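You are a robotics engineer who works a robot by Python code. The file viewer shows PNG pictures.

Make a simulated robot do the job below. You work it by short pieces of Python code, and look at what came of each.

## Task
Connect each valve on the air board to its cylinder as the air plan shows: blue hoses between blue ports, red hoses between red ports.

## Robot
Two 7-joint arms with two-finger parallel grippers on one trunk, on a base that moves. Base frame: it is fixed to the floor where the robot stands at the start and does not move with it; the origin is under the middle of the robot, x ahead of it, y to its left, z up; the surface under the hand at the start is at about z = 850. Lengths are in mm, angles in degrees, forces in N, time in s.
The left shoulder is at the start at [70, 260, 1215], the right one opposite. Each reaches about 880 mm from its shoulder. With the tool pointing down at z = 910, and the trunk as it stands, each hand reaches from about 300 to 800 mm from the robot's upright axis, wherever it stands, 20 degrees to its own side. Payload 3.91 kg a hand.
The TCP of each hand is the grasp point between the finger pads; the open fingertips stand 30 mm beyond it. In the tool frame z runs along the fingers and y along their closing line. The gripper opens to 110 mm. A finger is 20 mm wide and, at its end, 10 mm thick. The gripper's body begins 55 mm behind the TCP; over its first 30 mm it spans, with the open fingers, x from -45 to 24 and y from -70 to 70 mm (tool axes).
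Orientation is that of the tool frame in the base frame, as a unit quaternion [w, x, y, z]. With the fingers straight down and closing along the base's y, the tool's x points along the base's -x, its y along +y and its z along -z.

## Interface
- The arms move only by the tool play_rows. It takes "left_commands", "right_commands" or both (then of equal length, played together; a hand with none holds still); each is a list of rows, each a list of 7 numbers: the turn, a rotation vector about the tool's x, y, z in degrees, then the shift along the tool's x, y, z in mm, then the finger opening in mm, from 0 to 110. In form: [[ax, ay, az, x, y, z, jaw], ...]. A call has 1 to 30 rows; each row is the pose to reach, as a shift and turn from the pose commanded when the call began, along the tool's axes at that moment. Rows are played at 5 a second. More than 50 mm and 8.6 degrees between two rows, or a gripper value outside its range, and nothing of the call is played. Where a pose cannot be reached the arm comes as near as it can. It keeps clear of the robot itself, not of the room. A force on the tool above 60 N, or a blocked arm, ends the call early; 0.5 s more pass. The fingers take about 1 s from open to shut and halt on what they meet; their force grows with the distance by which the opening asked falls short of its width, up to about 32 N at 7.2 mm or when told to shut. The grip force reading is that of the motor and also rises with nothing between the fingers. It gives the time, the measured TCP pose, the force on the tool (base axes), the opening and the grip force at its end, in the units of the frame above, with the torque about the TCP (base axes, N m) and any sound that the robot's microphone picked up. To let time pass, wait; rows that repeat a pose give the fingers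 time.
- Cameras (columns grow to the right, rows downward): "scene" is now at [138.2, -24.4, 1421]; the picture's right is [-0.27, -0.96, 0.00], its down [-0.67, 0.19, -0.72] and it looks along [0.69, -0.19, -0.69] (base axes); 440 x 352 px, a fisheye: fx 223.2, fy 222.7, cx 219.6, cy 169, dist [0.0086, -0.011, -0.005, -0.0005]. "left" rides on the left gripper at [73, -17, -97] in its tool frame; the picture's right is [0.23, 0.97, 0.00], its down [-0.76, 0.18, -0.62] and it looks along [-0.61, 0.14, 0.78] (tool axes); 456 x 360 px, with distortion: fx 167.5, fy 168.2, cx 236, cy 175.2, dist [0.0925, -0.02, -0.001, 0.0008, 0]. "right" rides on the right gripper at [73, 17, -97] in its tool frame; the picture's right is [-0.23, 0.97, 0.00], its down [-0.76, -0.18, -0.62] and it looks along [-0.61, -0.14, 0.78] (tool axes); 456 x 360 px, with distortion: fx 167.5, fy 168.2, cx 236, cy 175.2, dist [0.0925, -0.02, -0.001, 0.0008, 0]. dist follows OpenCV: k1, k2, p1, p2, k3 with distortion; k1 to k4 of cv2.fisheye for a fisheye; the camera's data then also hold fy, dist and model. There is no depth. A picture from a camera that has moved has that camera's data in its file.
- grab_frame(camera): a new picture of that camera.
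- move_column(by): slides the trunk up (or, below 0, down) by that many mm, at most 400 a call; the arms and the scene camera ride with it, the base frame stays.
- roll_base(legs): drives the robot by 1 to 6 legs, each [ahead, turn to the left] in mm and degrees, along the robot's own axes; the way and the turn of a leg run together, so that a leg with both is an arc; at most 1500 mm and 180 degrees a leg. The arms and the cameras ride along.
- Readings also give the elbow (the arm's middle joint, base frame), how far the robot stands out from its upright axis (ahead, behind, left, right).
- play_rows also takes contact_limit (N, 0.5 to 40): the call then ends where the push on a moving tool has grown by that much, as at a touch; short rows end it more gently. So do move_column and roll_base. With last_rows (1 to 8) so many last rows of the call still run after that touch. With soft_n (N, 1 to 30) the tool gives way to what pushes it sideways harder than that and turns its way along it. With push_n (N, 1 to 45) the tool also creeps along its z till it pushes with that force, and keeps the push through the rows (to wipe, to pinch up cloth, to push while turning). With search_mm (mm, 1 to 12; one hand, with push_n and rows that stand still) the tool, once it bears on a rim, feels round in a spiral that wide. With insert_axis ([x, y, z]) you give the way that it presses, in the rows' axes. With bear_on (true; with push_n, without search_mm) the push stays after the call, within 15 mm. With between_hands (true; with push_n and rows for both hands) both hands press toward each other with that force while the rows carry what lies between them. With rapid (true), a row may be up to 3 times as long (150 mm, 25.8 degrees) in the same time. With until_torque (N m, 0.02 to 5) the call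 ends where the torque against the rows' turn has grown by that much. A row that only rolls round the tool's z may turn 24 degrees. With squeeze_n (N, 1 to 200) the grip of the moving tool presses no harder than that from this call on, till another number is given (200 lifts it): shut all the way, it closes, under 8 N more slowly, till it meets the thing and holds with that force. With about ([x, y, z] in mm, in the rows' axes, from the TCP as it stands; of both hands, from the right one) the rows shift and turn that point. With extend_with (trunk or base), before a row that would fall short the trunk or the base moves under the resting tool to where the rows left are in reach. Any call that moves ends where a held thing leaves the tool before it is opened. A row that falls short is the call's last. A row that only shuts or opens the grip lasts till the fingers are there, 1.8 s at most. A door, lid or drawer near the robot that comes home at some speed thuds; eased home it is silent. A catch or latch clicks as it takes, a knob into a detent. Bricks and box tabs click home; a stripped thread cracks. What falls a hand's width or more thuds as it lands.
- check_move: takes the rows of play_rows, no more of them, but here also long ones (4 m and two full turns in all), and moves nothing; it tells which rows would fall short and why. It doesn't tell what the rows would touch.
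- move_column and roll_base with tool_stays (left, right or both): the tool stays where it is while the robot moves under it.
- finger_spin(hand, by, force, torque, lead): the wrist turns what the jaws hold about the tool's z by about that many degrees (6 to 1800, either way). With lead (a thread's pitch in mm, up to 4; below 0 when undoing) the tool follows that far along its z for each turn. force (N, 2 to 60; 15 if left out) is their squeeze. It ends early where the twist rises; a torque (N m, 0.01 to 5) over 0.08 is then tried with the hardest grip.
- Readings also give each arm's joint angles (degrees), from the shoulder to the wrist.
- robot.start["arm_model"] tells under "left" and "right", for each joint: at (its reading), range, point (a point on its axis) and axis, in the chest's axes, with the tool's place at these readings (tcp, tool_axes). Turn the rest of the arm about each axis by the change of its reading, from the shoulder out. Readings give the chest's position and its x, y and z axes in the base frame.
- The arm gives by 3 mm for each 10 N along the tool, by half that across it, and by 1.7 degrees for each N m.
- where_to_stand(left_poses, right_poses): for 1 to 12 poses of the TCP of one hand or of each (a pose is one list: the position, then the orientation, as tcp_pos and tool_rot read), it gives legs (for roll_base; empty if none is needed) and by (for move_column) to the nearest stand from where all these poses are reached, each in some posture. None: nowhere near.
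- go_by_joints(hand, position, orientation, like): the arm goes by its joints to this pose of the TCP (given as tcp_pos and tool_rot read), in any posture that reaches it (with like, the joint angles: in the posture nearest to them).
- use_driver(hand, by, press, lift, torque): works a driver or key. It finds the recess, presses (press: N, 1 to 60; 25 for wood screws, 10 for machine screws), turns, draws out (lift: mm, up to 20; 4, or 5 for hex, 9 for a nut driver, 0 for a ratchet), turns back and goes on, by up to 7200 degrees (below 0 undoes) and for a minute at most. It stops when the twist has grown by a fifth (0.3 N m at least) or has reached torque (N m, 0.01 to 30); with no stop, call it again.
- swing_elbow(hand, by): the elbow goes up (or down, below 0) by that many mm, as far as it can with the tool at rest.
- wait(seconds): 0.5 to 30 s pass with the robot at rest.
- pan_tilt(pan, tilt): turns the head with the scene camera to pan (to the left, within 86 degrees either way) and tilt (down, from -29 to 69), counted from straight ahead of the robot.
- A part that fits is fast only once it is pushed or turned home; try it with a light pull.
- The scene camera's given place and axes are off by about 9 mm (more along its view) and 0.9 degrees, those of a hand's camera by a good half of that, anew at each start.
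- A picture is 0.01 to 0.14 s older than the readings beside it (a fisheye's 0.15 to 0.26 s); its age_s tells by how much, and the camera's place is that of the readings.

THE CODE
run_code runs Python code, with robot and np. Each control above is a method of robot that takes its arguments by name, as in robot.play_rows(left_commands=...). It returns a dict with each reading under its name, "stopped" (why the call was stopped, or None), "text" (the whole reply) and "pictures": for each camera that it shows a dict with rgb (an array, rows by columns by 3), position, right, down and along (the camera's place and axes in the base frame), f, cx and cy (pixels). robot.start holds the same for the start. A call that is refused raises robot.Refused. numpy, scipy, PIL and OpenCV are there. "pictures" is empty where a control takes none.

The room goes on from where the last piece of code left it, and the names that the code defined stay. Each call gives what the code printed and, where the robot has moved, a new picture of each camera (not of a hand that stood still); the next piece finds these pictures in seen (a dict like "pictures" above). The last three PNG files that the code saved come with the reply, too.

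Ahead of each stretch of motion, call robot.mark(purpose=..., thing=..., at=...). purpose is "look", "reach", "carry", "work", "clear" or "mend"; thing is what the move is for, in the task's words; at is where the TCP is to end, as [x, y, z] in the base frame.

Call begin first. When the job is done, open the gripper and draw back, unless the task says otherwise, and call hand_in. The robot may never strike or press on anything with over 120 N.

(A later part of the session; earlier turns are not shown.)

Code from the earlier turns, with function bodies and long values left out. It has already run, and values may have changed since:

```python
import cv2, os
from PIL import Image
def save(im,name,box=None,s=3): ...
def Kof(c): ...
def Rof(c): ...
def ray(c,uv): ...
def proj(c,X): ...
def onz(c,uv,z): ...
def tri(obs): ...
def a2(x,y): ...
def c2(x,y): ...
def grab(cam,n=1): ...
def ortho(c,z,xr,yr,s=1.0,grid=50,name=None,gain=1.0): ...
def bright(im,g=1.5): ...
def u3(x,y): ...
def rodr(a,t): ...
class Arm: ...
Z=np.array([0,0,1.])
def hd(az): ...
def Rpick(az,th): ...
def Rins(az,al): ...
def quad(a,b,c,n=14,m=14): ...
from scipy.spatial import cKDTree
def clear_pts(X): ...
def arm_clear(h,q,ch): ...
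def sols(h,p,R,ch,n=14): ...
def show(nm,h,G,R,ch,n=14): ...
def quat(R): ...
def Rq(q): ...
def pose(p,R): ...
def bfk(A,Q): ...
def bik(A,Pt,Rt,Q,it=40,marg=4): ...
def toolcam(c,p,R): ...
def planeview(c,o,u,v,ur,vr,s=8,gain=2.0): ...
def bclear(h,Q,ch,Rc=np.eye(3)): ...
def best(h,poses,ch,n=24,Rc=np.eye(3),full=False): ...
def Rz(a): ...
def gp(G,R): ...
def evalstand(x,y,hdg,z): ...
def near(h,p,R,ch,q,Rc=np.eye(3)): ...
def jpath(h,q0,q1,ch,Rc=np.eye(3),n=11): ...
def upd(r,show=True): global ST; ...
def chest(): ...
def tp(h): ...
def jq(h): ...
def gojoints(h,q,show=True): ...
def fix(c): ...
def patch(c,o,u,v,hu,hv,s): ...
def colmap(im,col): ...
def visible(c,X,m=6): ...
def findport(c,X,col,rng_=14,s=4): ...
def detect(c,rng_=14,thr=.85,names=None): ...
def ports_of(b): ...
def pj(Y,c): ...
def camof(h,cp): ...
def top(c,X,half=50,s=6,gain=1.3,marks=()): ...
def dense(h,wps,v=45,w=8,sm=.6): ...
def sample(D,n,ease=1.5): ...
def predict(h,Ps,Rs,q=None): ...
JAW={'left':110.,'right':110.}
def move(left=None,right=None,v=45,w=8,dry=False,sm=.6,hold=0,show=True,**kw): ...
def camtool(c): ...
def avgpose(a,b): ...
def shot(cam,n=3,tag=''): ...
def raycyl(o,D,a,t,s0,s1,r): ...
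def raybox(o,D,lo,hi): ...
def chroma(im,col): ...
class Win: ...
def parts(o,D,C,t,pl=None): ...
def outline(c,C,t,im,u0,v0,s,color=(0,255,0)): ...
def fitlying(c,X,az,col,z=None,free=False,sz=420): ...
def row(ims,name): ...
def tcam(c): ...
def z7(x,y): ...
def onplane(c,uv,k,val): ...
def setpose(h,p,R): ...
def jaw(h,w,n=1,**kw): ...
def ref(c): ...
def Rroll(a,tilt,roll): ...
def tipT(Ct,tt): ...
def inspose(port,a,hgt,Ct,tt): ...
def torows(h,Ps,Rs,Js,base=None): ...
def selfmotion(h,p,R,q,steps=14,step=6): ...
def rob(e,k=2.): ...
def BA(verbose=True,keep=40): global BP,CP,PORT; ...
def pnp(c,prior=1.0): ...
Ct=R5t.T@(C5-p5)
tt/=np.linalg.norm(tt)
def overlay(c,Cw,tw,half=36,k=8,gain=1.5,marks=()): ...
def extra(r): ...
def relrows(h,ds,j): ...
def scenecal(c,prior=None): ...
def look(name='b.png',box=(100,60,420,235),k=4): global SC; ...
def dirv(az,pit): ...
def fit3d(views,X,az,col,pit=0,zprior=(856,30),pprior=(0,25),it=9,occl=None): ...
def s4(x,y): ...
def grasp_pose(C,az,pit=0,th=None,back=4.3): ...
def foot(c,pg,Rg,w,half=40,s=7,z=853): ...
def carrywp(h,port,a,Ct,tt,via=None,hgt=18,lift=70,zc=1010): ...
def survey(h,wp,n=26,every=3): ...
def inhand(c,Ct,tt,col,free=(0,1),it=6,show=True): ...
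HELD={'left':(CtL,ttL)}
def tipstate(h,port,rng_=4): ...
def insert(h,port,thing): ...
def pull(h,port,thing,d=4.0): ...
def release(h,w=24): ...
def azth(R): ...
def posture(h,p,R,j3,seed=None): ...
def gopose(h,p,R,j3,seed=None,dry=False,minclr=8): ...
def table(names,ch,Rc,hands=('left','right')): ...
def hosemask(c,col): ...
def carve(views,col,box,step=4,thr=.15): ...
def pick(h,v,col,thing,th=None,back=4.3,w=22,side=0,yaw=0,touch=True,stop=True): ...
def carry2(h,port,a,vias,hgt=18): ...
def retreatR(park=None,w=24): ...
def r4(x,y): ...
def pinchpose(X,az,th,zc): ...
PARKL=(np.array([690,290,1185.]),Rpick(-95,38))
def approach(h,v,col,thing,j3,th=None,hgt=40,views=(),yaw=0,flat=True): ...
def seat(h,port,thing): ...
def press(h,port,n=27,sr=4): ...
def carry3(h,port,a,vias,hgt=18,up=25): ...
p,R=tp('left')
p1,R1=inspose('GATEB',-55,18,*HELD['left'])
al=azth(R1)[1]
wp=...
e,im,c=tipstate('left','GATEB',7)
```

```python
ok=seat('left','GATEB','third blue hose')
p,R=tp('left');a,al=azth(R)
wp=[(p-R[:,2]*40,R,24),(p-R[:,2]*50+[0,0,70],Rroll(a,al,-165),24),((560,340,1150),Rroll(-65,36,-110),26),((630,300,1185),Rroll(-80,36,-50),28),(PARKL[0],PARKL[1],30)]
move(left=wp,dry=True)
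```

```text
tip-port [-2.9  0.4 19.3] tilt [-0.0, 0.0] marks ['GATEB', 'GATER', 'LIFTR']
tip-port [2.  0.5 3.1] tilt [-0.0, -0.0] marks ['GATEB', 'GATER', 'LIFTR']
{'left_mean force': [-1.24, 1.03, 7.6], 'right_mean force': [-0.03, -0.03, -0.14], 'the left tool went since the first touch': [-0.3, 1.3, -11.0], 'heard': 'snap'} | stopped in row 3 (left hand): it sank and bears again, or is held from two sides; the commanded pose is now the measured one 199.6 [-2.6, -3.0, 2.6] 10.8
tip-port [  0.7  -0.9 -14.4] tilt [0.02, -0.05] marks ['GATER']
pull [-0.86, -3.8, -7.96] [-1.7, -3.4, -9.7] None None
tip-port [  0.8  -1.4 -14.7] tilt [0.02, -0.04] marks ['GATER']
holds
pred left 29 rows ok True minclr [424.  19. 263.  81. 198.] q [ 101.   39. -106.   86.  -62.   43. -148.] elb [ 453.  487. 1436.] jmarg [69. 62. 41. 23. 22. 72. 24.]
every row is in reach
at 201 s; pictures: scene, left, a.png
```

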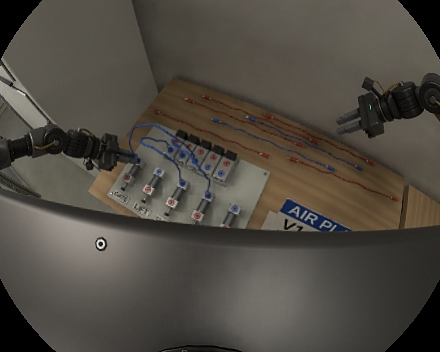

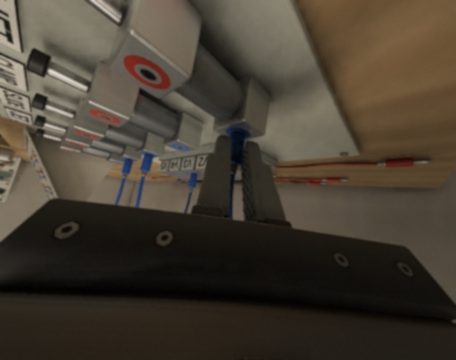

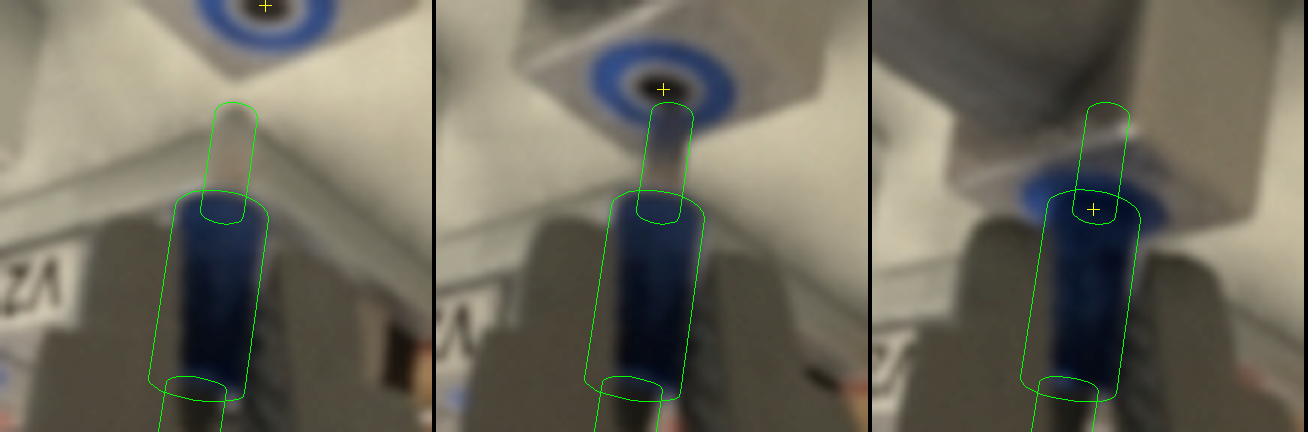

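```python
robot.mark(purpose='clear',thing='third blue hose in GATE',at=list(PARKL[0]))
release('left');r=move(left=wp)
look();Lp=shot('left');print(len(detect(Lp,5)));save(bright(Lp['rgb'],1.4),'c.png',(60,0,400,220),4)
v,ims=fit3d([SC,ref(Lp)],np.array([826,168,856.]),88,'B',zprior=(856,.5),pprior=(0,1));row(ims,'a.png')
ch,Rc=chest()
for dz in (0,-60):
    chx=ch+[0,0,dz]
    a=best('right',[grasp_pose(v[:3],v[3])]+[(np.array([x,y,960.]),Rpick(az_,50)) for x,y,az_ in ((830,250,80),(830,280,70),(830,300,60))]+[inspose('V4B',125,0,Ct,tt)],chx,n=30,Rc=Rc)
    b=best('left',[gp((x,y,856),Rpick(az_,51)) for x,y,az_ in ((815,-120,-70),(815,-170,-70),(815,-170,-55))],chx,n=30,Rc=Rc)
    b2=best('left',[gp((x,y,856),Rpick(az_,51)) for x,y,az_ in ((815,-120,-70),(815,-170,-70),(815,-170,-55))],chx,n=30,Rc=Rz(8))
    print(dz,a[0].round(),a[1][:,1].round(),a[1][:,3].round(),a[2][:,0].round(),'left',b[0].round(),b[1][:,[1,3]].round().tolist(),'hdg8',b2[0].round(),b2[1][:,[1,3]].round().tolist())
```

```text
open 23.8 [0.0, -0.3, -0.9]
left [ 692.1  290.2 1183.6] err [ 2.1  0.2 -1.4] [0.1 0.3 0. ] q [ 101.   39. -107.   86.  -62.   43. -148.] elb [ 453.  486. 1438.] clr [425.  28. 262. 338. 196.] F [-0.1, 0.0, -1.1] w 30.0 0.1
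t 208.0 stopped None chest z 1388.2 {"left joints allow a turn about the tool's z of": [40.0, -320.0]}
9
plug [825.3 166.9 856.2  87.7  -0.1] sd [0.2 0.3 0.4 0.8 1. ] fit [0.048, 0.053]
0 [30. 17. 11.  5. 31.] [  6.  -6. -12. -18.  15.] [45. 41. 34. 28. 92.] [ 84. 107.  80.  71. 124.] left [  8. -99.   7.] [[-15.0, 30.0], [-19.0, 28.0], [-16.0, 38.0]] hdg8 [27. 20. 17.] [[3.0, 52.0], [-4.0, 46.0], [-7.0, 58.0]]
-60 [31. 22. 16. 11. 31.] [ 12.  -2.  -7. -12.  14.] [ 60.  52.  49.  45. 101.] [ 60.  67.  65.  57. 112.] left [16.  8. 11.] [[-7.0, 50.0], [-15.0, 44.0], [-11.0, 57.0]] hdg8 [31. 25. 24.] [[8.0, 67.0], [1.0, 61.0], [1.0, 71.0]]
at 208 s; pictures: scene, left, b.png, c.png, a.png
```

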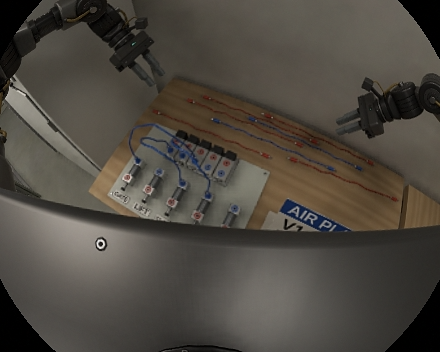

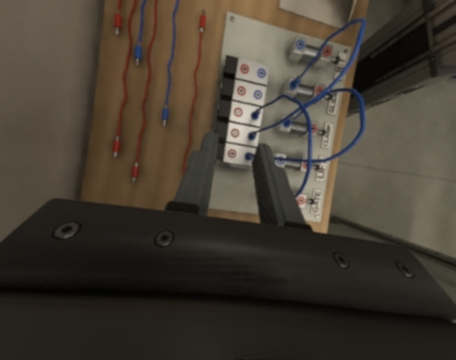

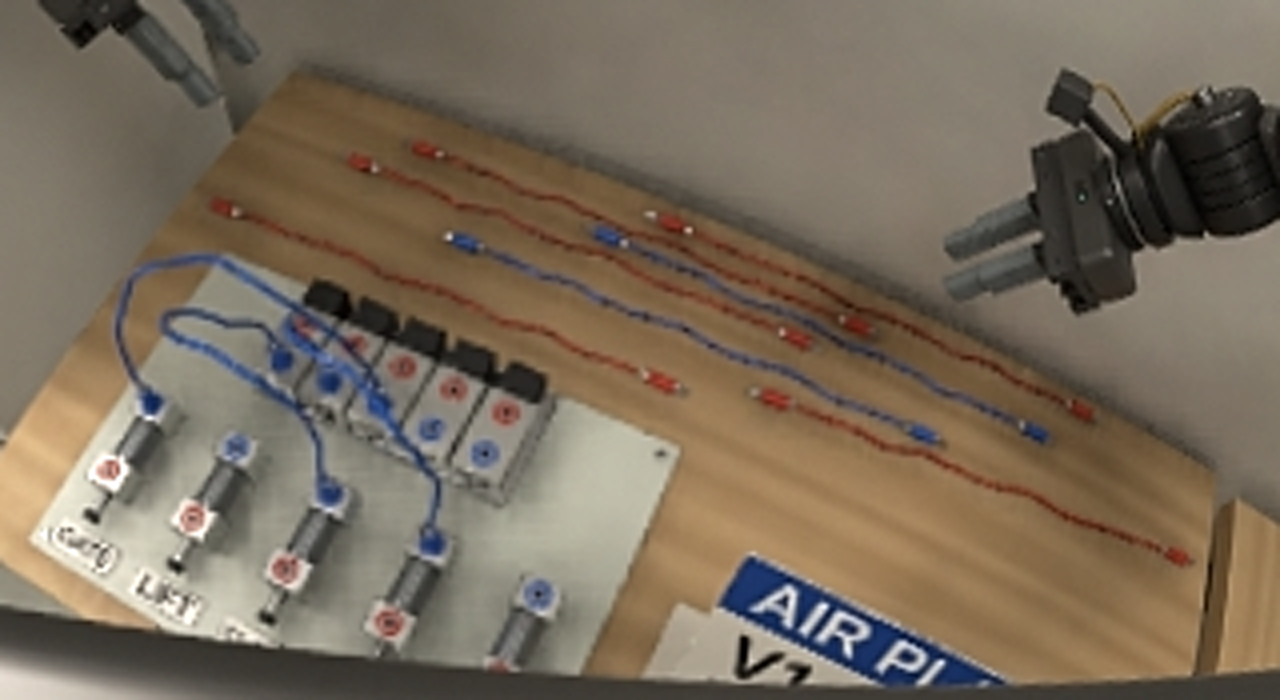

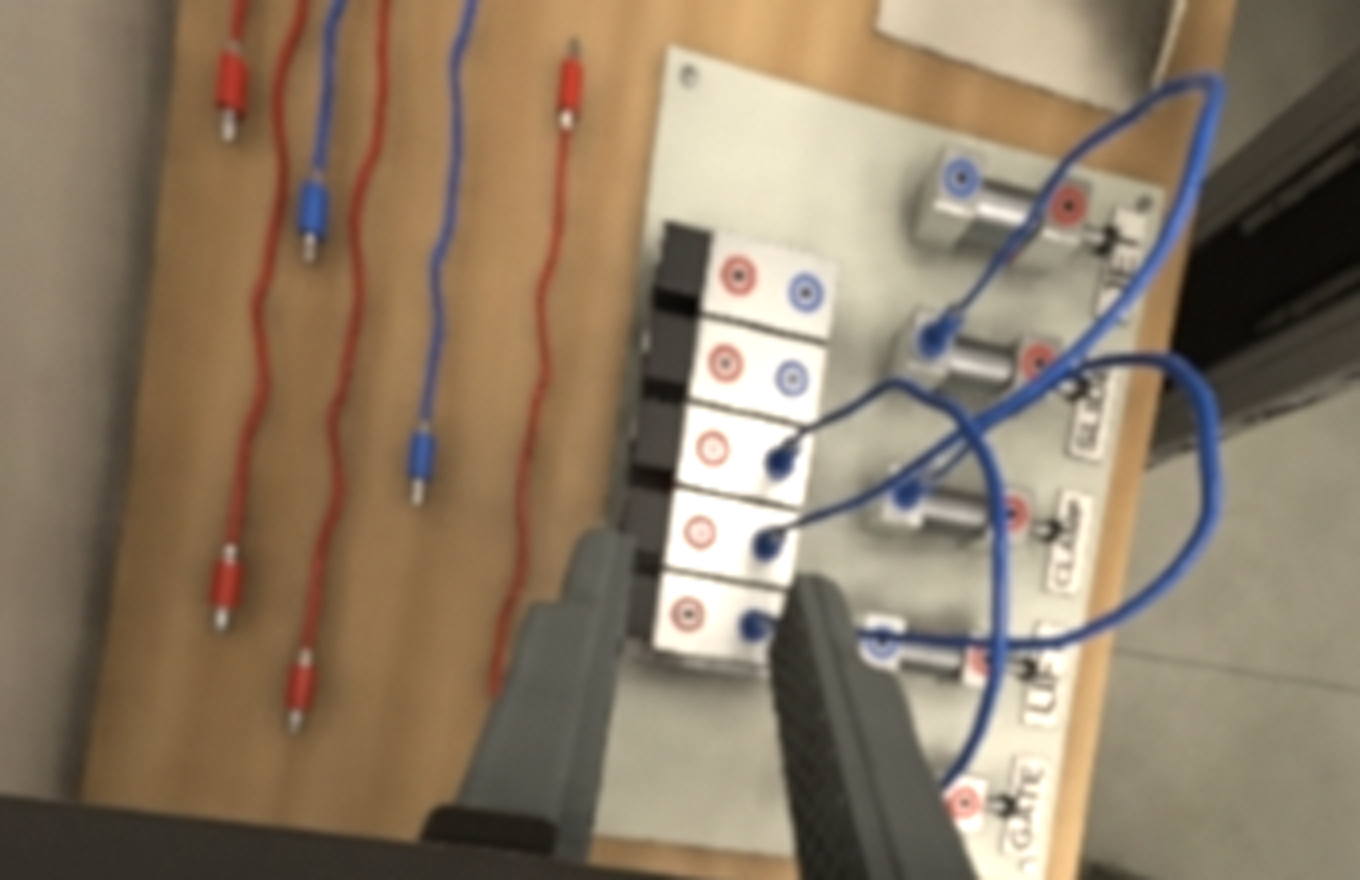

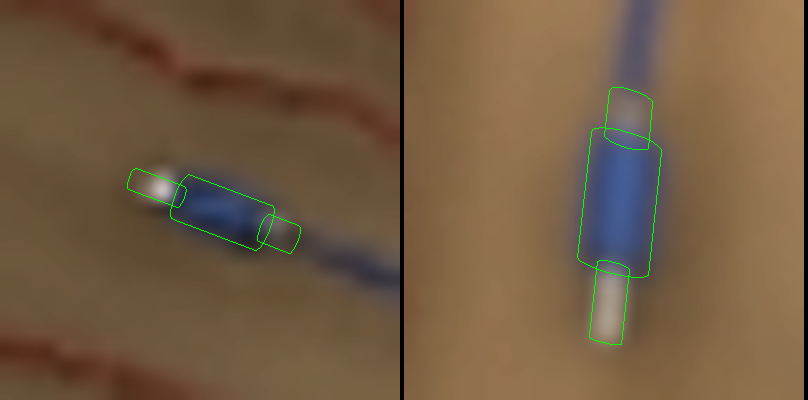

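```python
v=approach('right',v,'B','fourth blue hose',-135)
c=pick('right',v,'B','fourth blue hose',w=24)
wp=carry3('right','V4B',128,[(832,210,945,84,52,10),(828,258,1010,80,50,60),(770,215,1035,100,42,120),(690,130,1015,122,0,165)])
move(right=wp,dry=True)
```

```text
goto right [  72.    5. -136.   56.   13.   10.  -88.] elb [ 726. -208. 1247.] minclr [133. 439. 173. 110.  26.] path [[817.0, -145.0, 1062.0], [837.0, -41.0, 978.0], [840.0, 59.0, 922.0]]
right [825.3 144.4 915.8] q [  71.    5. -133.   56.   11.   10.  -91.] elb [725.9, -211.1, 1244.2] F [-0.5, -0.8, 0.4] t 210.7 None None
plug [825.6 166.9 856.   87.8  -0. ] sd [0.1 0.2 0.3 0.4 0.5] fit [0.095]
before descent, off by [0.6 1.8 0.1]
down, off by [ 0.1 -1.6  0.4] touch
right jaw 10.7 32.4 F [0.5, -0.7, 1.4] None
depth off nominal -0.2
in hand: along 0.3 side -0.1 fit 0.07
held [-1.5 -0.1 31.2] alpha 37.0 finger corner to sleeve end 6.1
pred right 23 rows ok True minclr [ 81. 317. 153.  89.  47.] q [ 52.  13. -70.  89. -70. -11.  41.] elb [ 693. -267. 1165.] jmarg [100.  20.  23.  48.  13. 102.  74.]
every row is in reach
at 214 s; pictures: scene, right, c.png, a.png
```

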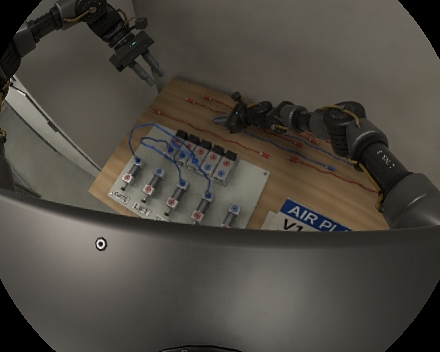

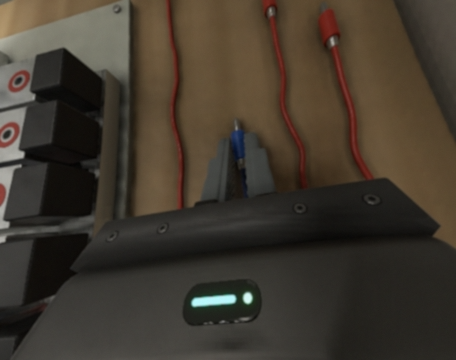

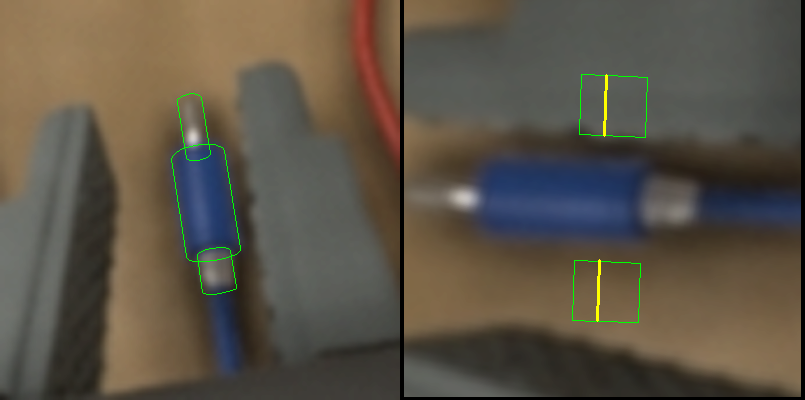

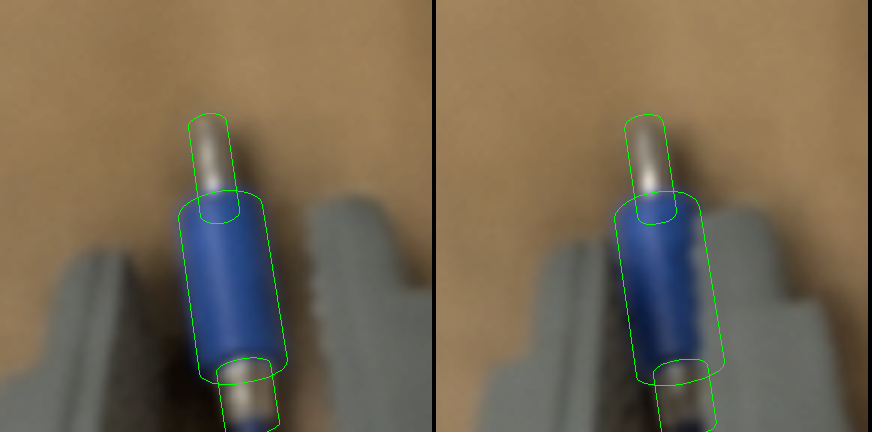

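```python
robot.mark(purpose='carry',thing='fourth blue hose to V4',at=list(wp[-1][0]))
r=move(right=wp,v=38)
look();e,im,c=tipstate('right','V4B',6);row([im],'c.png')
```

```text
right [625.7  92.1 972.4] err [0.5 2.5 1. ] [-0.4 -0.2 -0.1] q [ 52.  12. -70.  89. -70. -11.  41.] elb [ 691. -265. 1166.] clr [ 82. 458. 161. 114. 158.] F [-0.4, 0.0, 1.0] w 10.7 32.3
t 219.4 stopped None chest z 1386.4 {"right joints allow a turn about the tool's z of": [130.0, -240.0]}
tip-port [ 0.   0.3 17.3] tilt [0.0, -0.01] marks ['V2R', 'V3R', 'V4B', 'V4R', 'SLIDER', 'V5B', 'V5R']
at 220 s; pictures: scene, right, b.png, c.png
```

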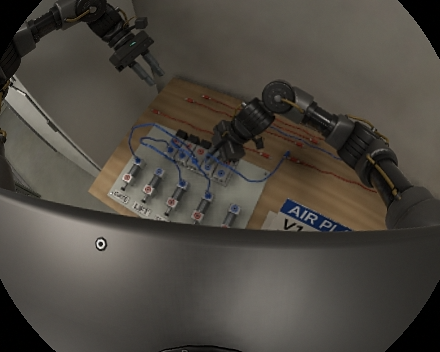

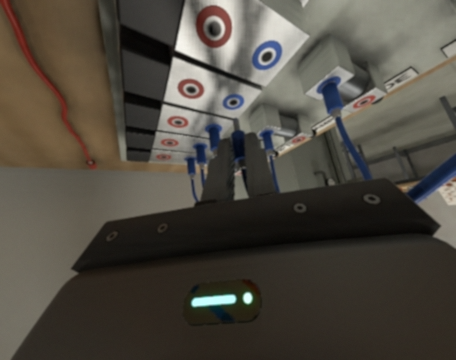

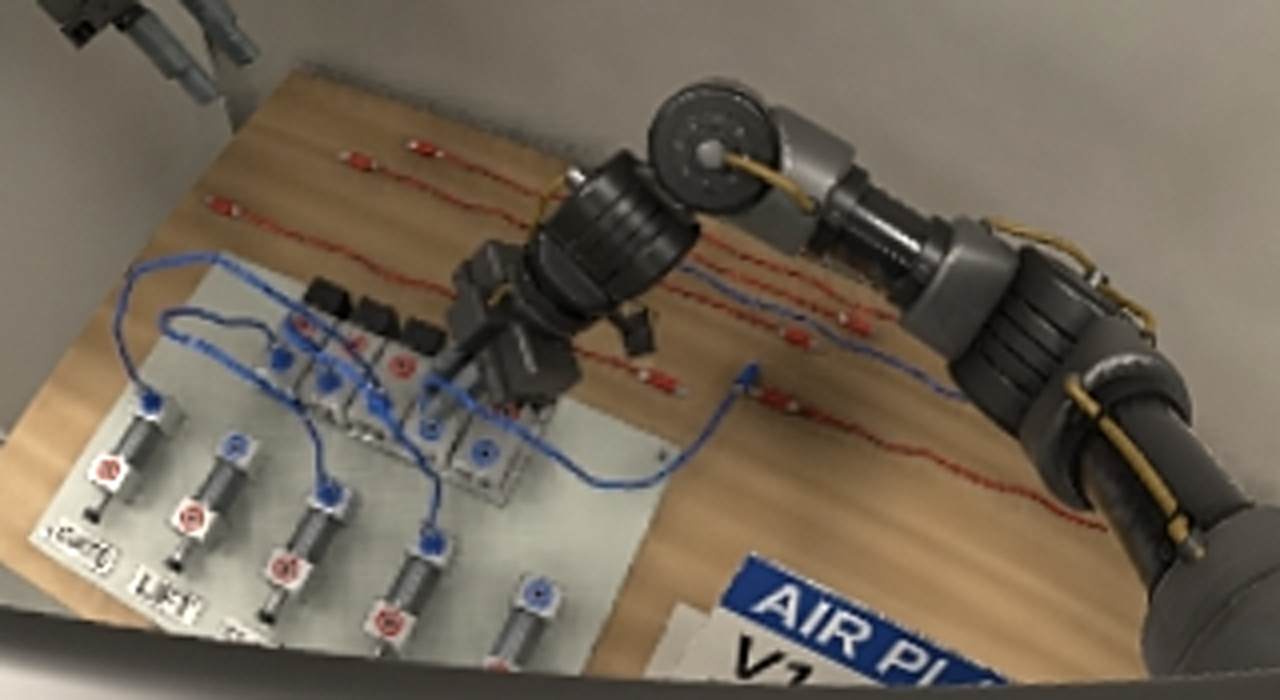

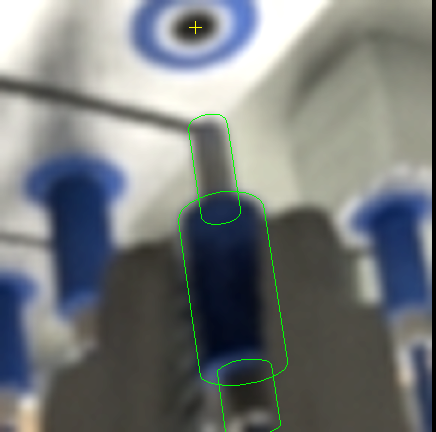

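```python
if seat('right','V4B','fourth blue hose'):
    PARKR=(np.array([770,-290,1120.]),Rpick(85,33))
    wp=retreatR();move(right=wp,dry=True)
    robot.mark(purpose='clear',thing='fourth blue hose in V4',at=list(PARKR[0]))
    release('right');r=move(right=wp)
    look();Rp=shot('right');print(len(detect(Rp,5)));save(bright(Rp['rgb'],1.3),'c.png',(60,0,400,220),4)
```

```text
tip-port [ 0.   0.3 17.2] tilt [0.0, -0.01] marks ['V2R', 'V3R', 'V4B', 'V4R', 'SLIDER', 'V5B', 'V5R']
tip-port [-0.3 -0.9  3.2] tilt [0.0, -0.01] marks ['V3R', 'V4B', 'V4R', 'V5B', 'V5R']
{'left_mean force': [-0.04, -0.03, 0.13], 'right_mean force': [0.94, -0.98, 8.06], 'the right tool went since the first touch': [1.2, -0.6, -10.8], 'heard': 'snap'} | stopped in row 3 (right hand): it sank and bears again, or is held from two sides; the commanded pose is now the measured one 224.6 [-3.0, -1.7, 3.3] 10.6
tip-port [ -0.5   1.  -14.7] tilt [-0.03, 0.04] marks ['V3R', 'V4R', 'V5B', 'V5R']
pull [-2.55, -0.01, -9.25] [-3.1, -0.1, -10.2] None None
tip-port [ -0.5   1.  -14.2] tilt [-0.02, 0.03] marks ['V3R', 'V4R', 'V5B', 'V5R']
holds
pred right 21 rows ok True minclr [ 77. 471. 164. 182.  75.] q [  63.   76.  -65.  120.  -62.    7. -114.] elb [ 606. -616. 1344.] jmarg [106.  38.  77.  24.  12. 107.  58.]
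every row is in reach
open 23.8 [-0.1, -0.3, 0.5]
right [ 768.6 -291.1 1117.1] err [-1.4 -1.1 -2.9] [ 0.  -0.2 -0. ] q [  60.   76.  -62.  120.  -62.    7. -115.] elb [ 602. -616. 1342.] clr [167. 832. 307. 357.  88.] F [0.1, -0.7, -0.4] w 25.0 0.0
t 231.1 stopped None chest z 1387.0 {"right joints allow a turn about the tool's z of": [280.0, -50.0]}
3
at 231 s; pictures: scene, right, a.png, b.png, c.png
```

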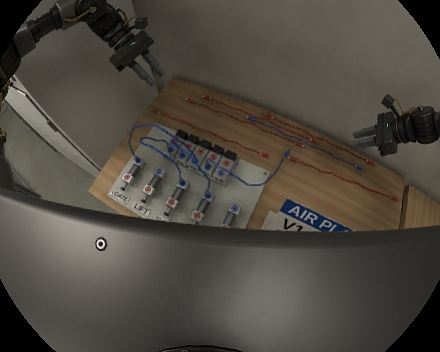

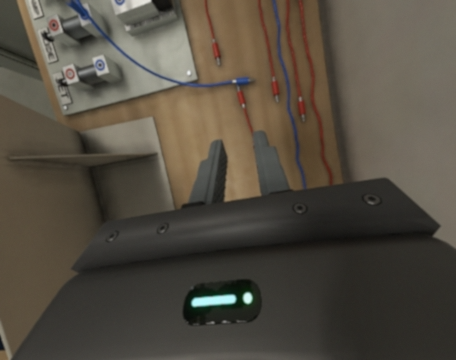

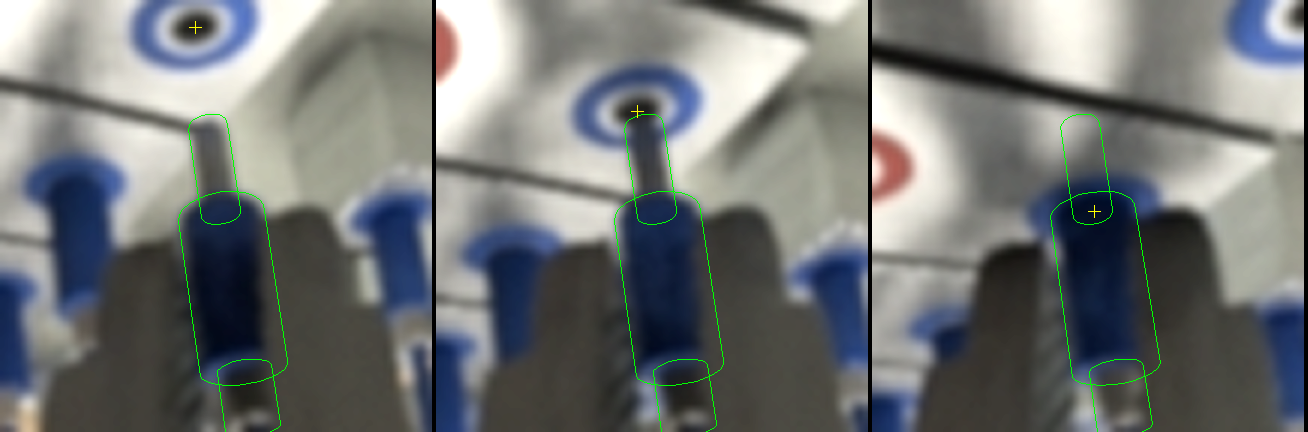

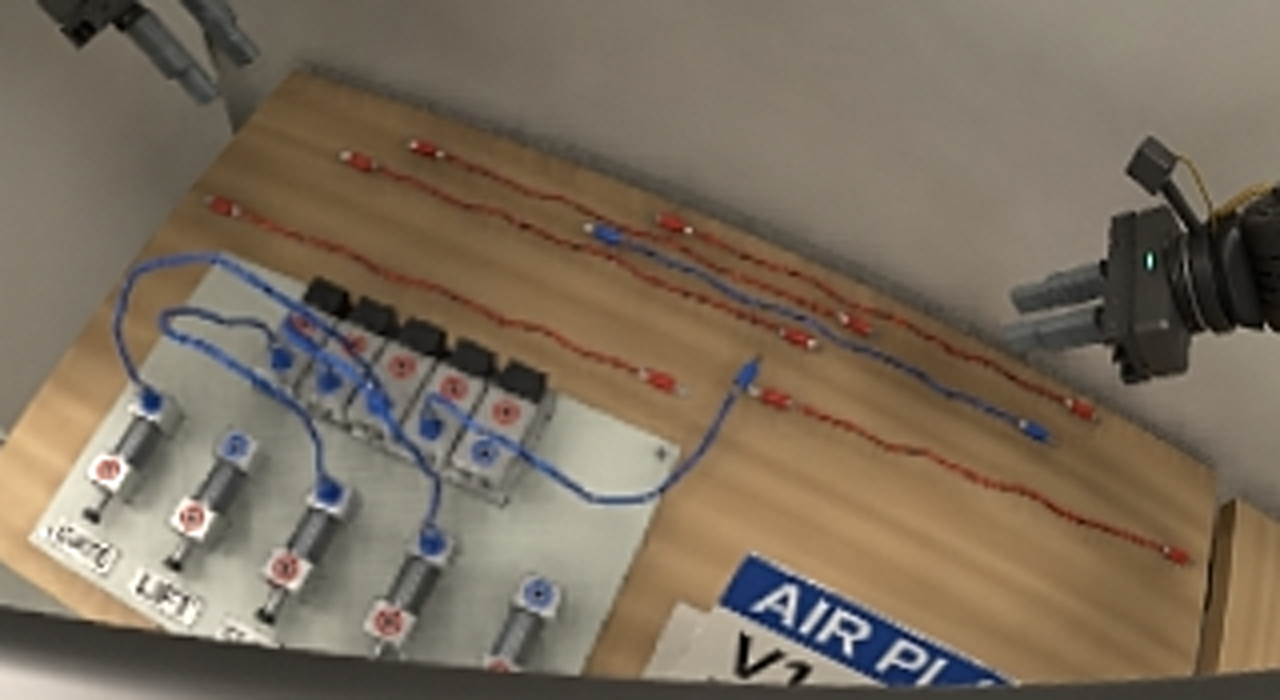

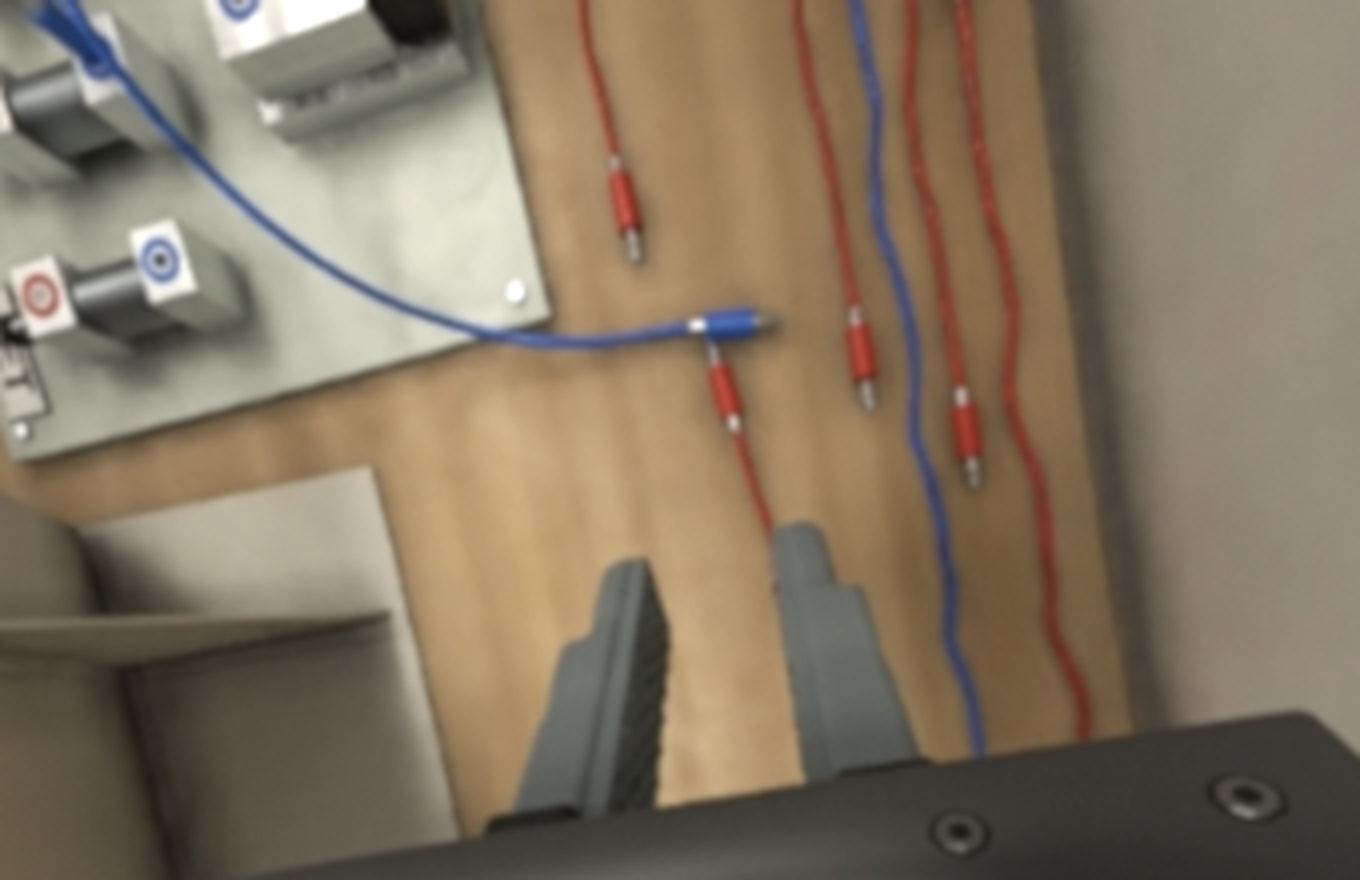

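```python
dR=ref(Rp);fR=fix(dR);X4,_=tri([(SC,s4(747,376)),(fR,r4(731,324))]);print(X4)
v,ims=fit3d([dR,SC],X4,-15,'B',zprior=(858,4),pprior=(0,10));v5,im2=fit3d([dR,SC],np.array([780,-160,856.]),88,'R',zprior=(856,.5),pprior=(0,1));row(ims+im2,'a.png')
ch,Rc=chest()
for h in ('right','left'):
    sc,Q,c,e=best(h,[grasp_pose(v[:3],v[3]+y,0,th) for y,th in ((0,50),(15,50),(0,42),(-15,50))]+[inspose('JETB',a,0,Ct,tt) for a in (150,165,180)],ch,n=40,Rc=Rc)
    for i in range(len(sc)): print(h,round(sc[i]),Q[i].round(),c[i].round(),e[i].round())
```

```text
[ 791.7 -127.6  856.2]
plug [ 790.8 -127.   855.8  -14.1   -1.6] sd [0.4 0.2 0.5 1.2 2.6] fit [0.071, 0.047]
plug [ 779.9 -158.3  856.    92.    -0. ] sd [0.3 0.5 0.5 1.6 1. ] fit [0.144, 0.113]
right -5 [ 42.  24. -87.  94. -41. -95. -28.] [ 45. 605. 173. -11. 182.] [ 655. -356. 1121.]
right 6 [  59.   23. -116.   98.  -48.  -83.   -8.] [ 11. 627. 198.  79. 137.] [ 712. -330. 1191.]
right 15 [ 36.  28. -80.  98. -13. -90. -61.] [ 29. 607. 179. 100. 160.] [ 633. -389. 1108.]
right -5 [  37.   21.  -83.   89.  -13. -103.  -48.] [ 24. 576. 152. -11. 179.] [ 634. -339. 1100.]
right 29 [  67.   24. -107.  110.  -47.   -0.   36.] [ 56. 567. 159. 176. 114.] [ 736. -328. 1236.]
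right 31 [  72.   17. -114.  104.  -48.   10.   27.] [ 73. 548. 175.  86. 107.] [ 746. -278. 1264.]
right 28 [  77.    8. -120.   99.  -50.   18.   17.] [ 87. 531. 190.  86. 112.] [ 744. -224. 1288.]
left -5 [  28.  -12.  -78.   61.   18.  -44. -144.] [ 53. 377.   4. -11. 176.] [ 427.  136. 1068.]
left 4 [  48.  -19. -111.   55.   -2.  -61.  -79.] [ 11. 382.  62.   8. 181.] [ 511.  121. 1144.]
left 9 [  52.  -14. -104.   60.  -17.  -48.  -83.] [ 61. 351.  84.  18. 154.] [ 529.  156. 1158.]
left -5 [  40.   -6.  -89.   65.   -1.  -36. -124.] [ 87. 315.  65. -11. 168.] [ 476.  195. 1100.]
left -99 [  75.  -19. -116.   78.  -80.   18.  -38.] [ 55. 357. 127. 101. 256.] [ 590.  146. 1282.]
left -99 [  74.  -19. -116.   73.  -80.   23.  -30.] [ 70. 358. 126.  93. 238.] [ 588.  146. 1276.]
left 6 [  73.  -17. -116.   70.  -77.   27.  -21.] [ 87. 347. 129.  86. 225.] [ 588.  157. 1272.]
at 231 s; pictures: a.png
```

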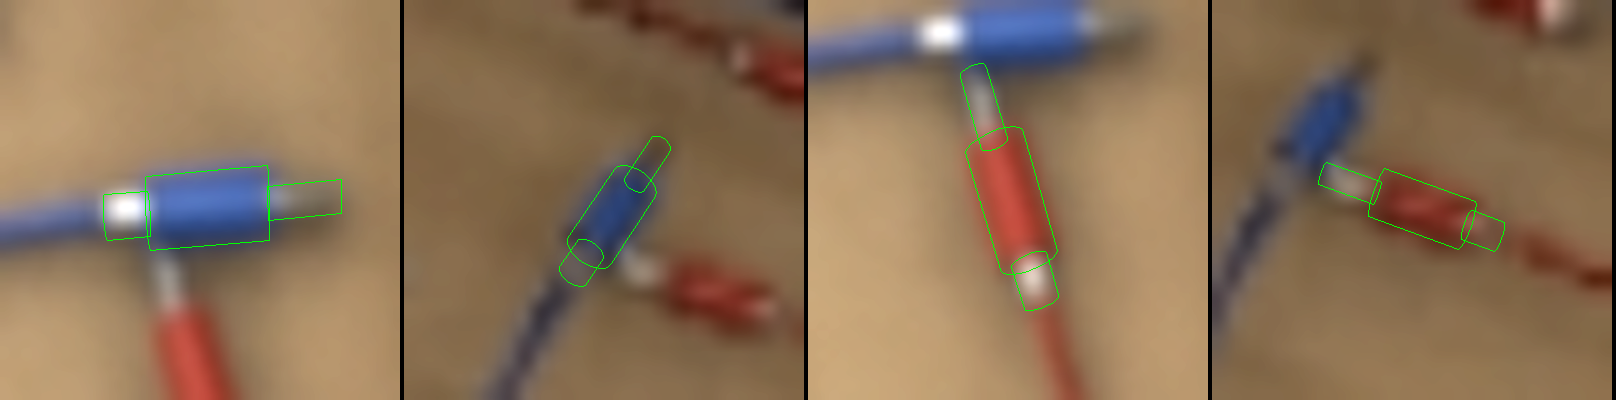

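```python
def plugpts(v,hose=30):
    t=dirv(v[3],v[4]);e1=np.cross(t,Z);e1/=np.linalg.norm(e1);e2=np.cross(t,e1);a=np.linspace(0,2*np.pi,20,endpoint=False);o=[]
    for s0,s1,r in ((-12.5,12.5,6.5),(12.5,26.5,2.6),(-21.5,-12.5,4),(-21.5-hose,-21.5,3)):
        for s in np.linspace(s0,s1,int(s1-s0)+1): o.append(v[:3]+t*s+r*(np.outer(np.cos(a),e1)+np.outer(np.sin(a),e2)))
    return np.vstack(o)
def fingerclear(pts,pg,Rg,w,sweep=True):
    Y=(pts-pg)@Rg;out=[]
    for sg in (1,-1):
        d=np.maximum(np.abs(Y[:,0])-10,0)**2+np.maximum(np.abs(sg*Y[:,1]-w/2-5)-5,0)**2+np.maximum(Y[:,2]-30.5,0)**2;out.append(np.sqrt(d.min()))
    return np.round(out,1)
def yawpose(v,yaw,th,back=4.3,side=0):
    pg,Rg=grasp_pose(v[:3],v[3],v[4],th,back);pg=pg+side*hd(v[3]+90);F=v[:3]-back*dirv(v[3],v[4]);return F+Rz(yaw)@(pg-F),Rz(yaw)@Rg
v[4]=0;v[2]=856
for yaw,w,back in ((28,32,2),(28,36,0),(38,36,3),(38,40,1),(45,42,2)):
    pg,Rg=yawpose(v,yaw,50,back);pg2,_=yawpose(v,yaw,50,back,5)
    sc,Q,c,e=best('right',[(pg,Rg)],ch,n=40,Rc=Rc)
    print(yaw,w,back,'own',fingerclear(plugpts(v),pg,Rg,w),'red',fingerclear(plugpts(v5),pg,Rg,w),'red shut',fingerclear(plugpts(v5),pg,Rg,13),fingerclear(plugpts(v5),pg2,Rg,13),Q[0].round(),c[0].round())
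```

```text
28 32 2 own [4.3 5.2] red [ 0.  18.5] red shut [0.  9.1] [ 0. 14.] [  67.   25. -143.  102.   23.  -75.  -62.] [-12. 647. 200.  79. 119.]
28 36 0 own [6.7 6.4] red [ 0.  19.7] red shut [0.  8.3] [ 0.5 13.2] [  67.   25. -143.  102.   22.  -75.  -61.] [-11. 648. 202.  79. 118.]
38 36 3 own [3.7 4.1] red [ 0.  18.7] red shut [0.  7.4] [ 0.  12.3] [  38.   39. -102.  102.   37.  -55. -117.] [-10. 664. 195.  79. 165.]
38 40 1 own [6.6 5.3] red [ 1.2 19.6] red shut [0.  6.5] [ 0.4 11.3] [  32.   40.  -92.  102.   34.  -53. -122.] [ -8. 664. 192.  79. 163.]
45 42 2 own [6.2 4.2] red [ 2.8 19.5] red shut [0.4 5.5] [ 0.2 10.2] [  41.   42. -105.  102.   30.  -49. -114.] [  4. 676. 210.  79. 160.]
at 231 s; pictures: none, as the robot has not moved
```

```python
def tria(a,b,c,n=14):
    a,b,c=map(np.array,(a,b,c));return np.array([a+(b-a)*u+(c-a)*w for u in np.linspace(0,1,n) for w in np.linspace(0,1,n) if u+w<=1.001])
SIGN=np.vstack([quad((372,-112,850),(342,-530,850),(508,-112,1125),40,26)]+[tria((366-0.07*(-y-205),y,850),(555-0.07*(-y-205),y,850),(480-0.07*(-y-205),y,1080)) for y in (-205,-440)]);SK=cKDTree(SIGN)
im=bright(cv2.resize(Rp['rgb'][40:240,0:200],None,fx=4,fy=4,interpolation=cv2.INTER_CUBIC),1.5)
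for u,w_ in proj(fR,SIGN[::3]):
    if 0<u<200 and 40<w_<240: cv2.circle(im,(int(u*4+2),int((w_-40)*4+2)),1,(0,255,0),-1)
Image.fromarray(im).save('a.png')
for yaw,w,back in ((0,22,4),(28,36,0),(45,42,2),(55,46,2)):
    pg,Rg=yawpose(v,yaw,50,back);Q,c,e,sc=best('right',[(pg,Rg)],ch,n=80,Rc=Rc,full=True)
    print(yaw,'own',fingerclear(plugpts(v),pg,Rg,w),'red',fingerclear(plugpts(v5),pg,Rg,w))
    for j3 in (-90,-110,-130):
        i=np.argmin(np.abs(Q[:,2]-j3));print('   ',Q[i].round(),c[i].round(),e[i].round())
```

```text
0 own [4.5 4.5] red [ 0.  17.8]
    [ 42.  25. -89.  95. -35. -95. -32.] [ 49. 605. 176. -11. 182.] [ 657. -358. 1123.]
    [  48.   25. -110.   95.   23.  -94.  -72.] [ 63. 605. 183. -11. 176.] [ 672. -356. 1139.]
    [  49.   16. -126.   87.   80.  -98. -113.] [ 44. 605. 158. -11. 182.] [ 670. -305. 1133.]
28 own [6.7 6.4] red [ 0.  19.7]
    [  28.   34.  -89.  100.   48.  -61. -131.] [ -1. 648. 170.  67. 168.] [ 594. -438. 1095.]
    [  42.   34. -110.  100.   48.  -66. -114.] [ 49. 648. 185.  75. 168.] [ 648. -423. 1135.]
    [  54.   31. -127.  101.   43.  -70.  -95.] [ 68. 648. 195.  79. 155.] [ 691. -396. 1176.]
45 own [6.2 4.2] red [ 2.8 19.5]
    [  31.   43.  -89.  103.   25.  -47. -122.] [ 23. 676. 205.  79. 160.] [ 607. -483. 1130.]
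    [  44.   42. -108.  102.   31.  -49. -112.] [ 66. 676. 211.  79. 160.] [ 650. -465. 1162.]
    [  58.   37. -131.  102.   37.  -53.  -99.] [ 86. 676. 215.  79. 147.] [ 697. -426. 1201.]
55 own [4.6 1.9] red [ 7.1 19.2]
    [  33.   46.  -88.  102.   16.  -37. -120.] [ 36. 692. 227.  79. 150.] [ 613. -499. 1147.]
    [  47.   44. -111.  102.   25.  -39. -111.] [ 82. 692. 231.  79. 150.] [ 660. -478. 1182.]
    [  58.   40. -130.  101.   32.  -41. -102.] [104. 692. 234.  79. 148.] [ 695. -447. 1210.]
at 231 s; pictures: a.png
```

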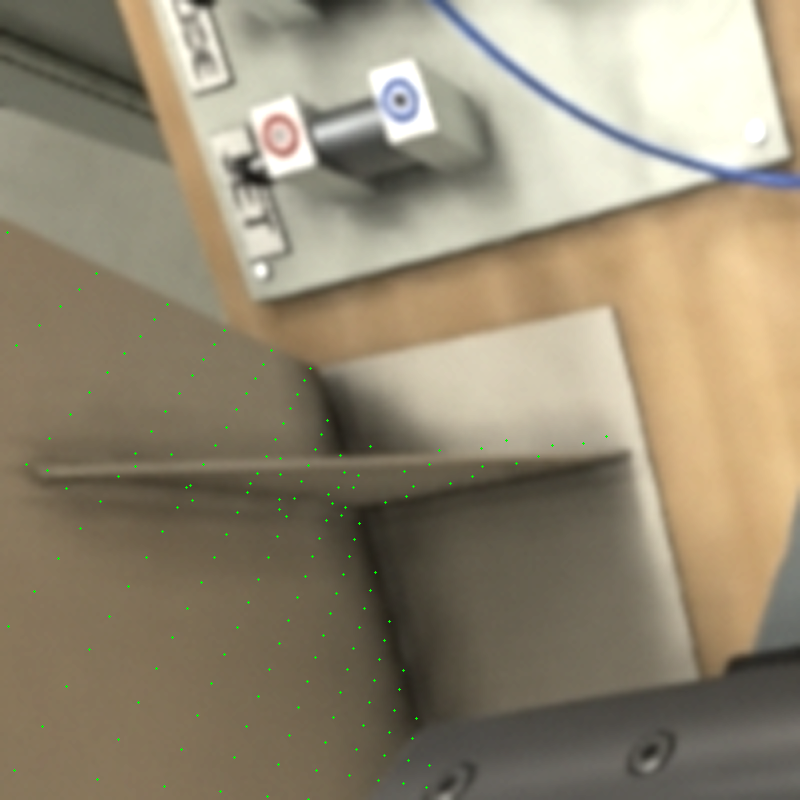

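```python
pg,Rg=yawpose(v,45,51,2)
robot.mark(purpose='reach',thing='fourth blue hose, free end',at=list(pg))
gopose('right',pg+[0,0,60],Rg,-128)
r=move(right=[(pg+[0,0,25],Rg,44)],v=15)
c=shot('right');detect(c,4);d=ref(c);setpose('right',*d['tp'])
v,ims=fit3d([d,dR],v[:3],v[3],'B',zprior=(856,.5),pprior=(0,2));v5,im2=fit3d([d],v5[:3],v5[3],'R',zprior=(856,.3),pprior=(0,.5))
pg,Rg=yawpose(v,45,51,2);print('own',fingerclear(plugpts(v),pg,Rg,44),'red',fingerclear(plugpts(v5),pg,Rg,44))
row([ims[0],im2[0],foot(d,pg,Rg,44,45,6)],'a.png')
```

```text
goto right [  62.   41. -129.  113.   38.  -57. -105.] elb [ 703. -449. 1228.] minclr [102. 675. 194. 136.  81.] path [[791.0, -212.0, 1073.0], [800.0, -140.0, 1021.0], [790.0, -119.0, 972.0]]
right [ 774.4 -135.1  937.2] q [  59.   42. -125.  113.   36.  -57. -107.] elb [695.4, -460.9, 1217.6] F [0.1, 0.2, -0.2] t 233.7 None None
right [ 772.4 -136.2  900.2] err [-1.5 -0.7 -1.3] [-0.  -0.  -0.1] q [  55.   40. -125.  106.   38.  -53. -107.] elb [ 686. -448. 1198.] clr [ 90. 677. 204. 100. 156.] F [-0.6, -0.1, 0.1] w 43.9 0.1
t 234.9 stopped None chest z 1386.5 {"right joints allow a turn about the tool's z of": [350.0, -80.0]}
plug [ 790.7 -127.4  856.1  -14.8   -0.4] sd [0.2 0.1 0.4 0.6 1.4] fit [0.094, 0.075]
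plug [ 777.6 -153.8  856.    80.4    0. ] sd [0.3 0.4 0.3 2.1 0.5] fit [0.341]
own [7.2 4.3] red [ 4.2 17.6]
at 235 s; pictures: scene, right, a.png
```

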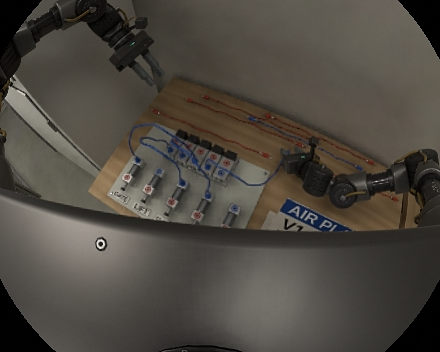

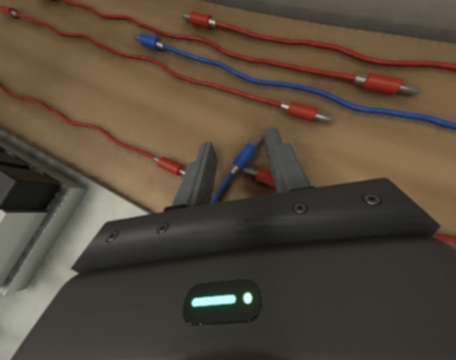

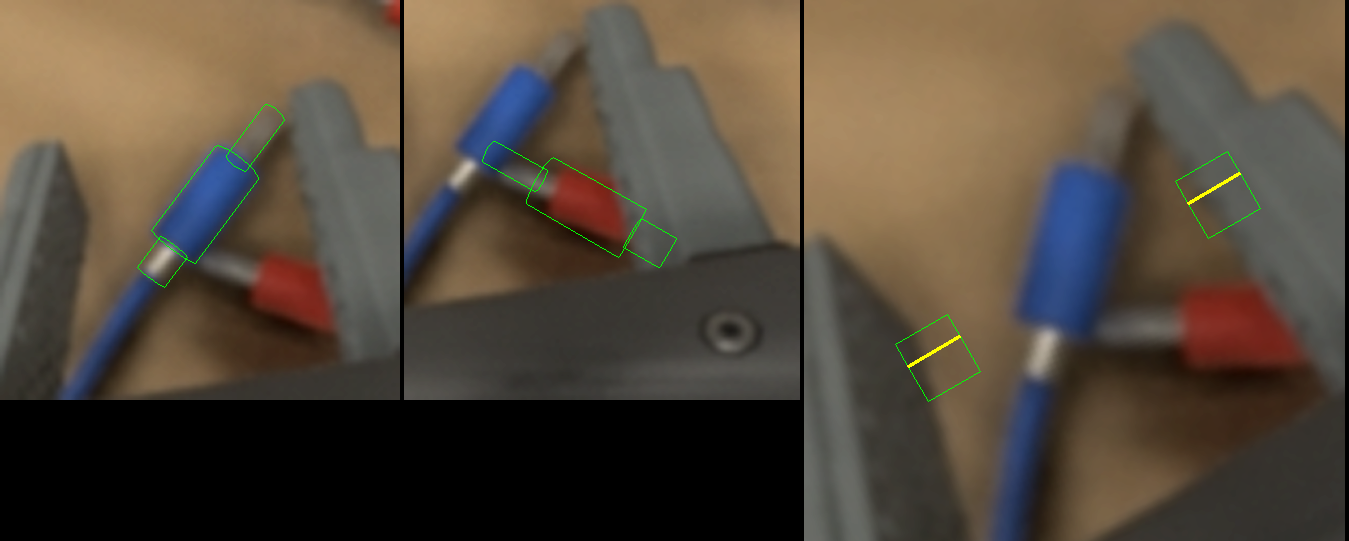

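```python
r=move(right=[(pg+[0,0,12],Rg,44),(pg+[0,0,1.2],Rg,44)],v=5,sm=.3,contact_limit=3)
p,R=tp('right')
r=upd(robot.play_rows(right_commands=[[0,0,0,*map(float,R.T@np.array([0,dy,0.])),j] for dy,j in ((3,40),(6,35),(9,29),(11.5,23),(13,18),(13,18))]),False);JAW['right']=18
print(r['right_wrist_force'],r['right_gripper_width'],r['right_grasp_force'])
c=shot('right');detect(c,4);d=ref(c);setpose('right',*d['tp']);p,R=d['tp']
v2,ims=fit3d([d],p+R@np.array([-2.4,0,30.3]),20,'B',zprior=(856,.3),pprior=(0,1));print('in tool',R.T@(v2[:3]-p),p[2],azth(R));row(ims+[bright(cv2.resize(c['rgb'][90:210,180:300],None,fx=5,fy=5,interpolation=cv2.INTER_CUBIC),1.5)],'a.png')
```

```text
right [ 776.  -133.   877.6] err [ 2.2  2.7 -0.2] [-0.   0.   0.3] q [  53.   38. -124.  102.   38.  -52. -105.] elb [ 682. -440. 1185.] clr [ 84. 674. 213.  78. 161.] F [0.2, 0.0, 0.2] w 43.9 0.0
t 236.4 stopped None chest z 1386.5 {"right joints allow a turn about the tool's z of": [360.0, -80.0]}
[-0.1, 0.5, 0.3] 17.7 0.1
plug [ 784.8 -113.8  856.     8.9    0. ] sd [0.2 0.1 0.3 0.7 0.9] fit [0.144]
in tool [-9.5 -1.3 23.7] 878.3223837457647 (np.float64(30.287774785813443), np.float64(51.01670181394678))
at 238 s; pictures: scene, right, a.png
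```

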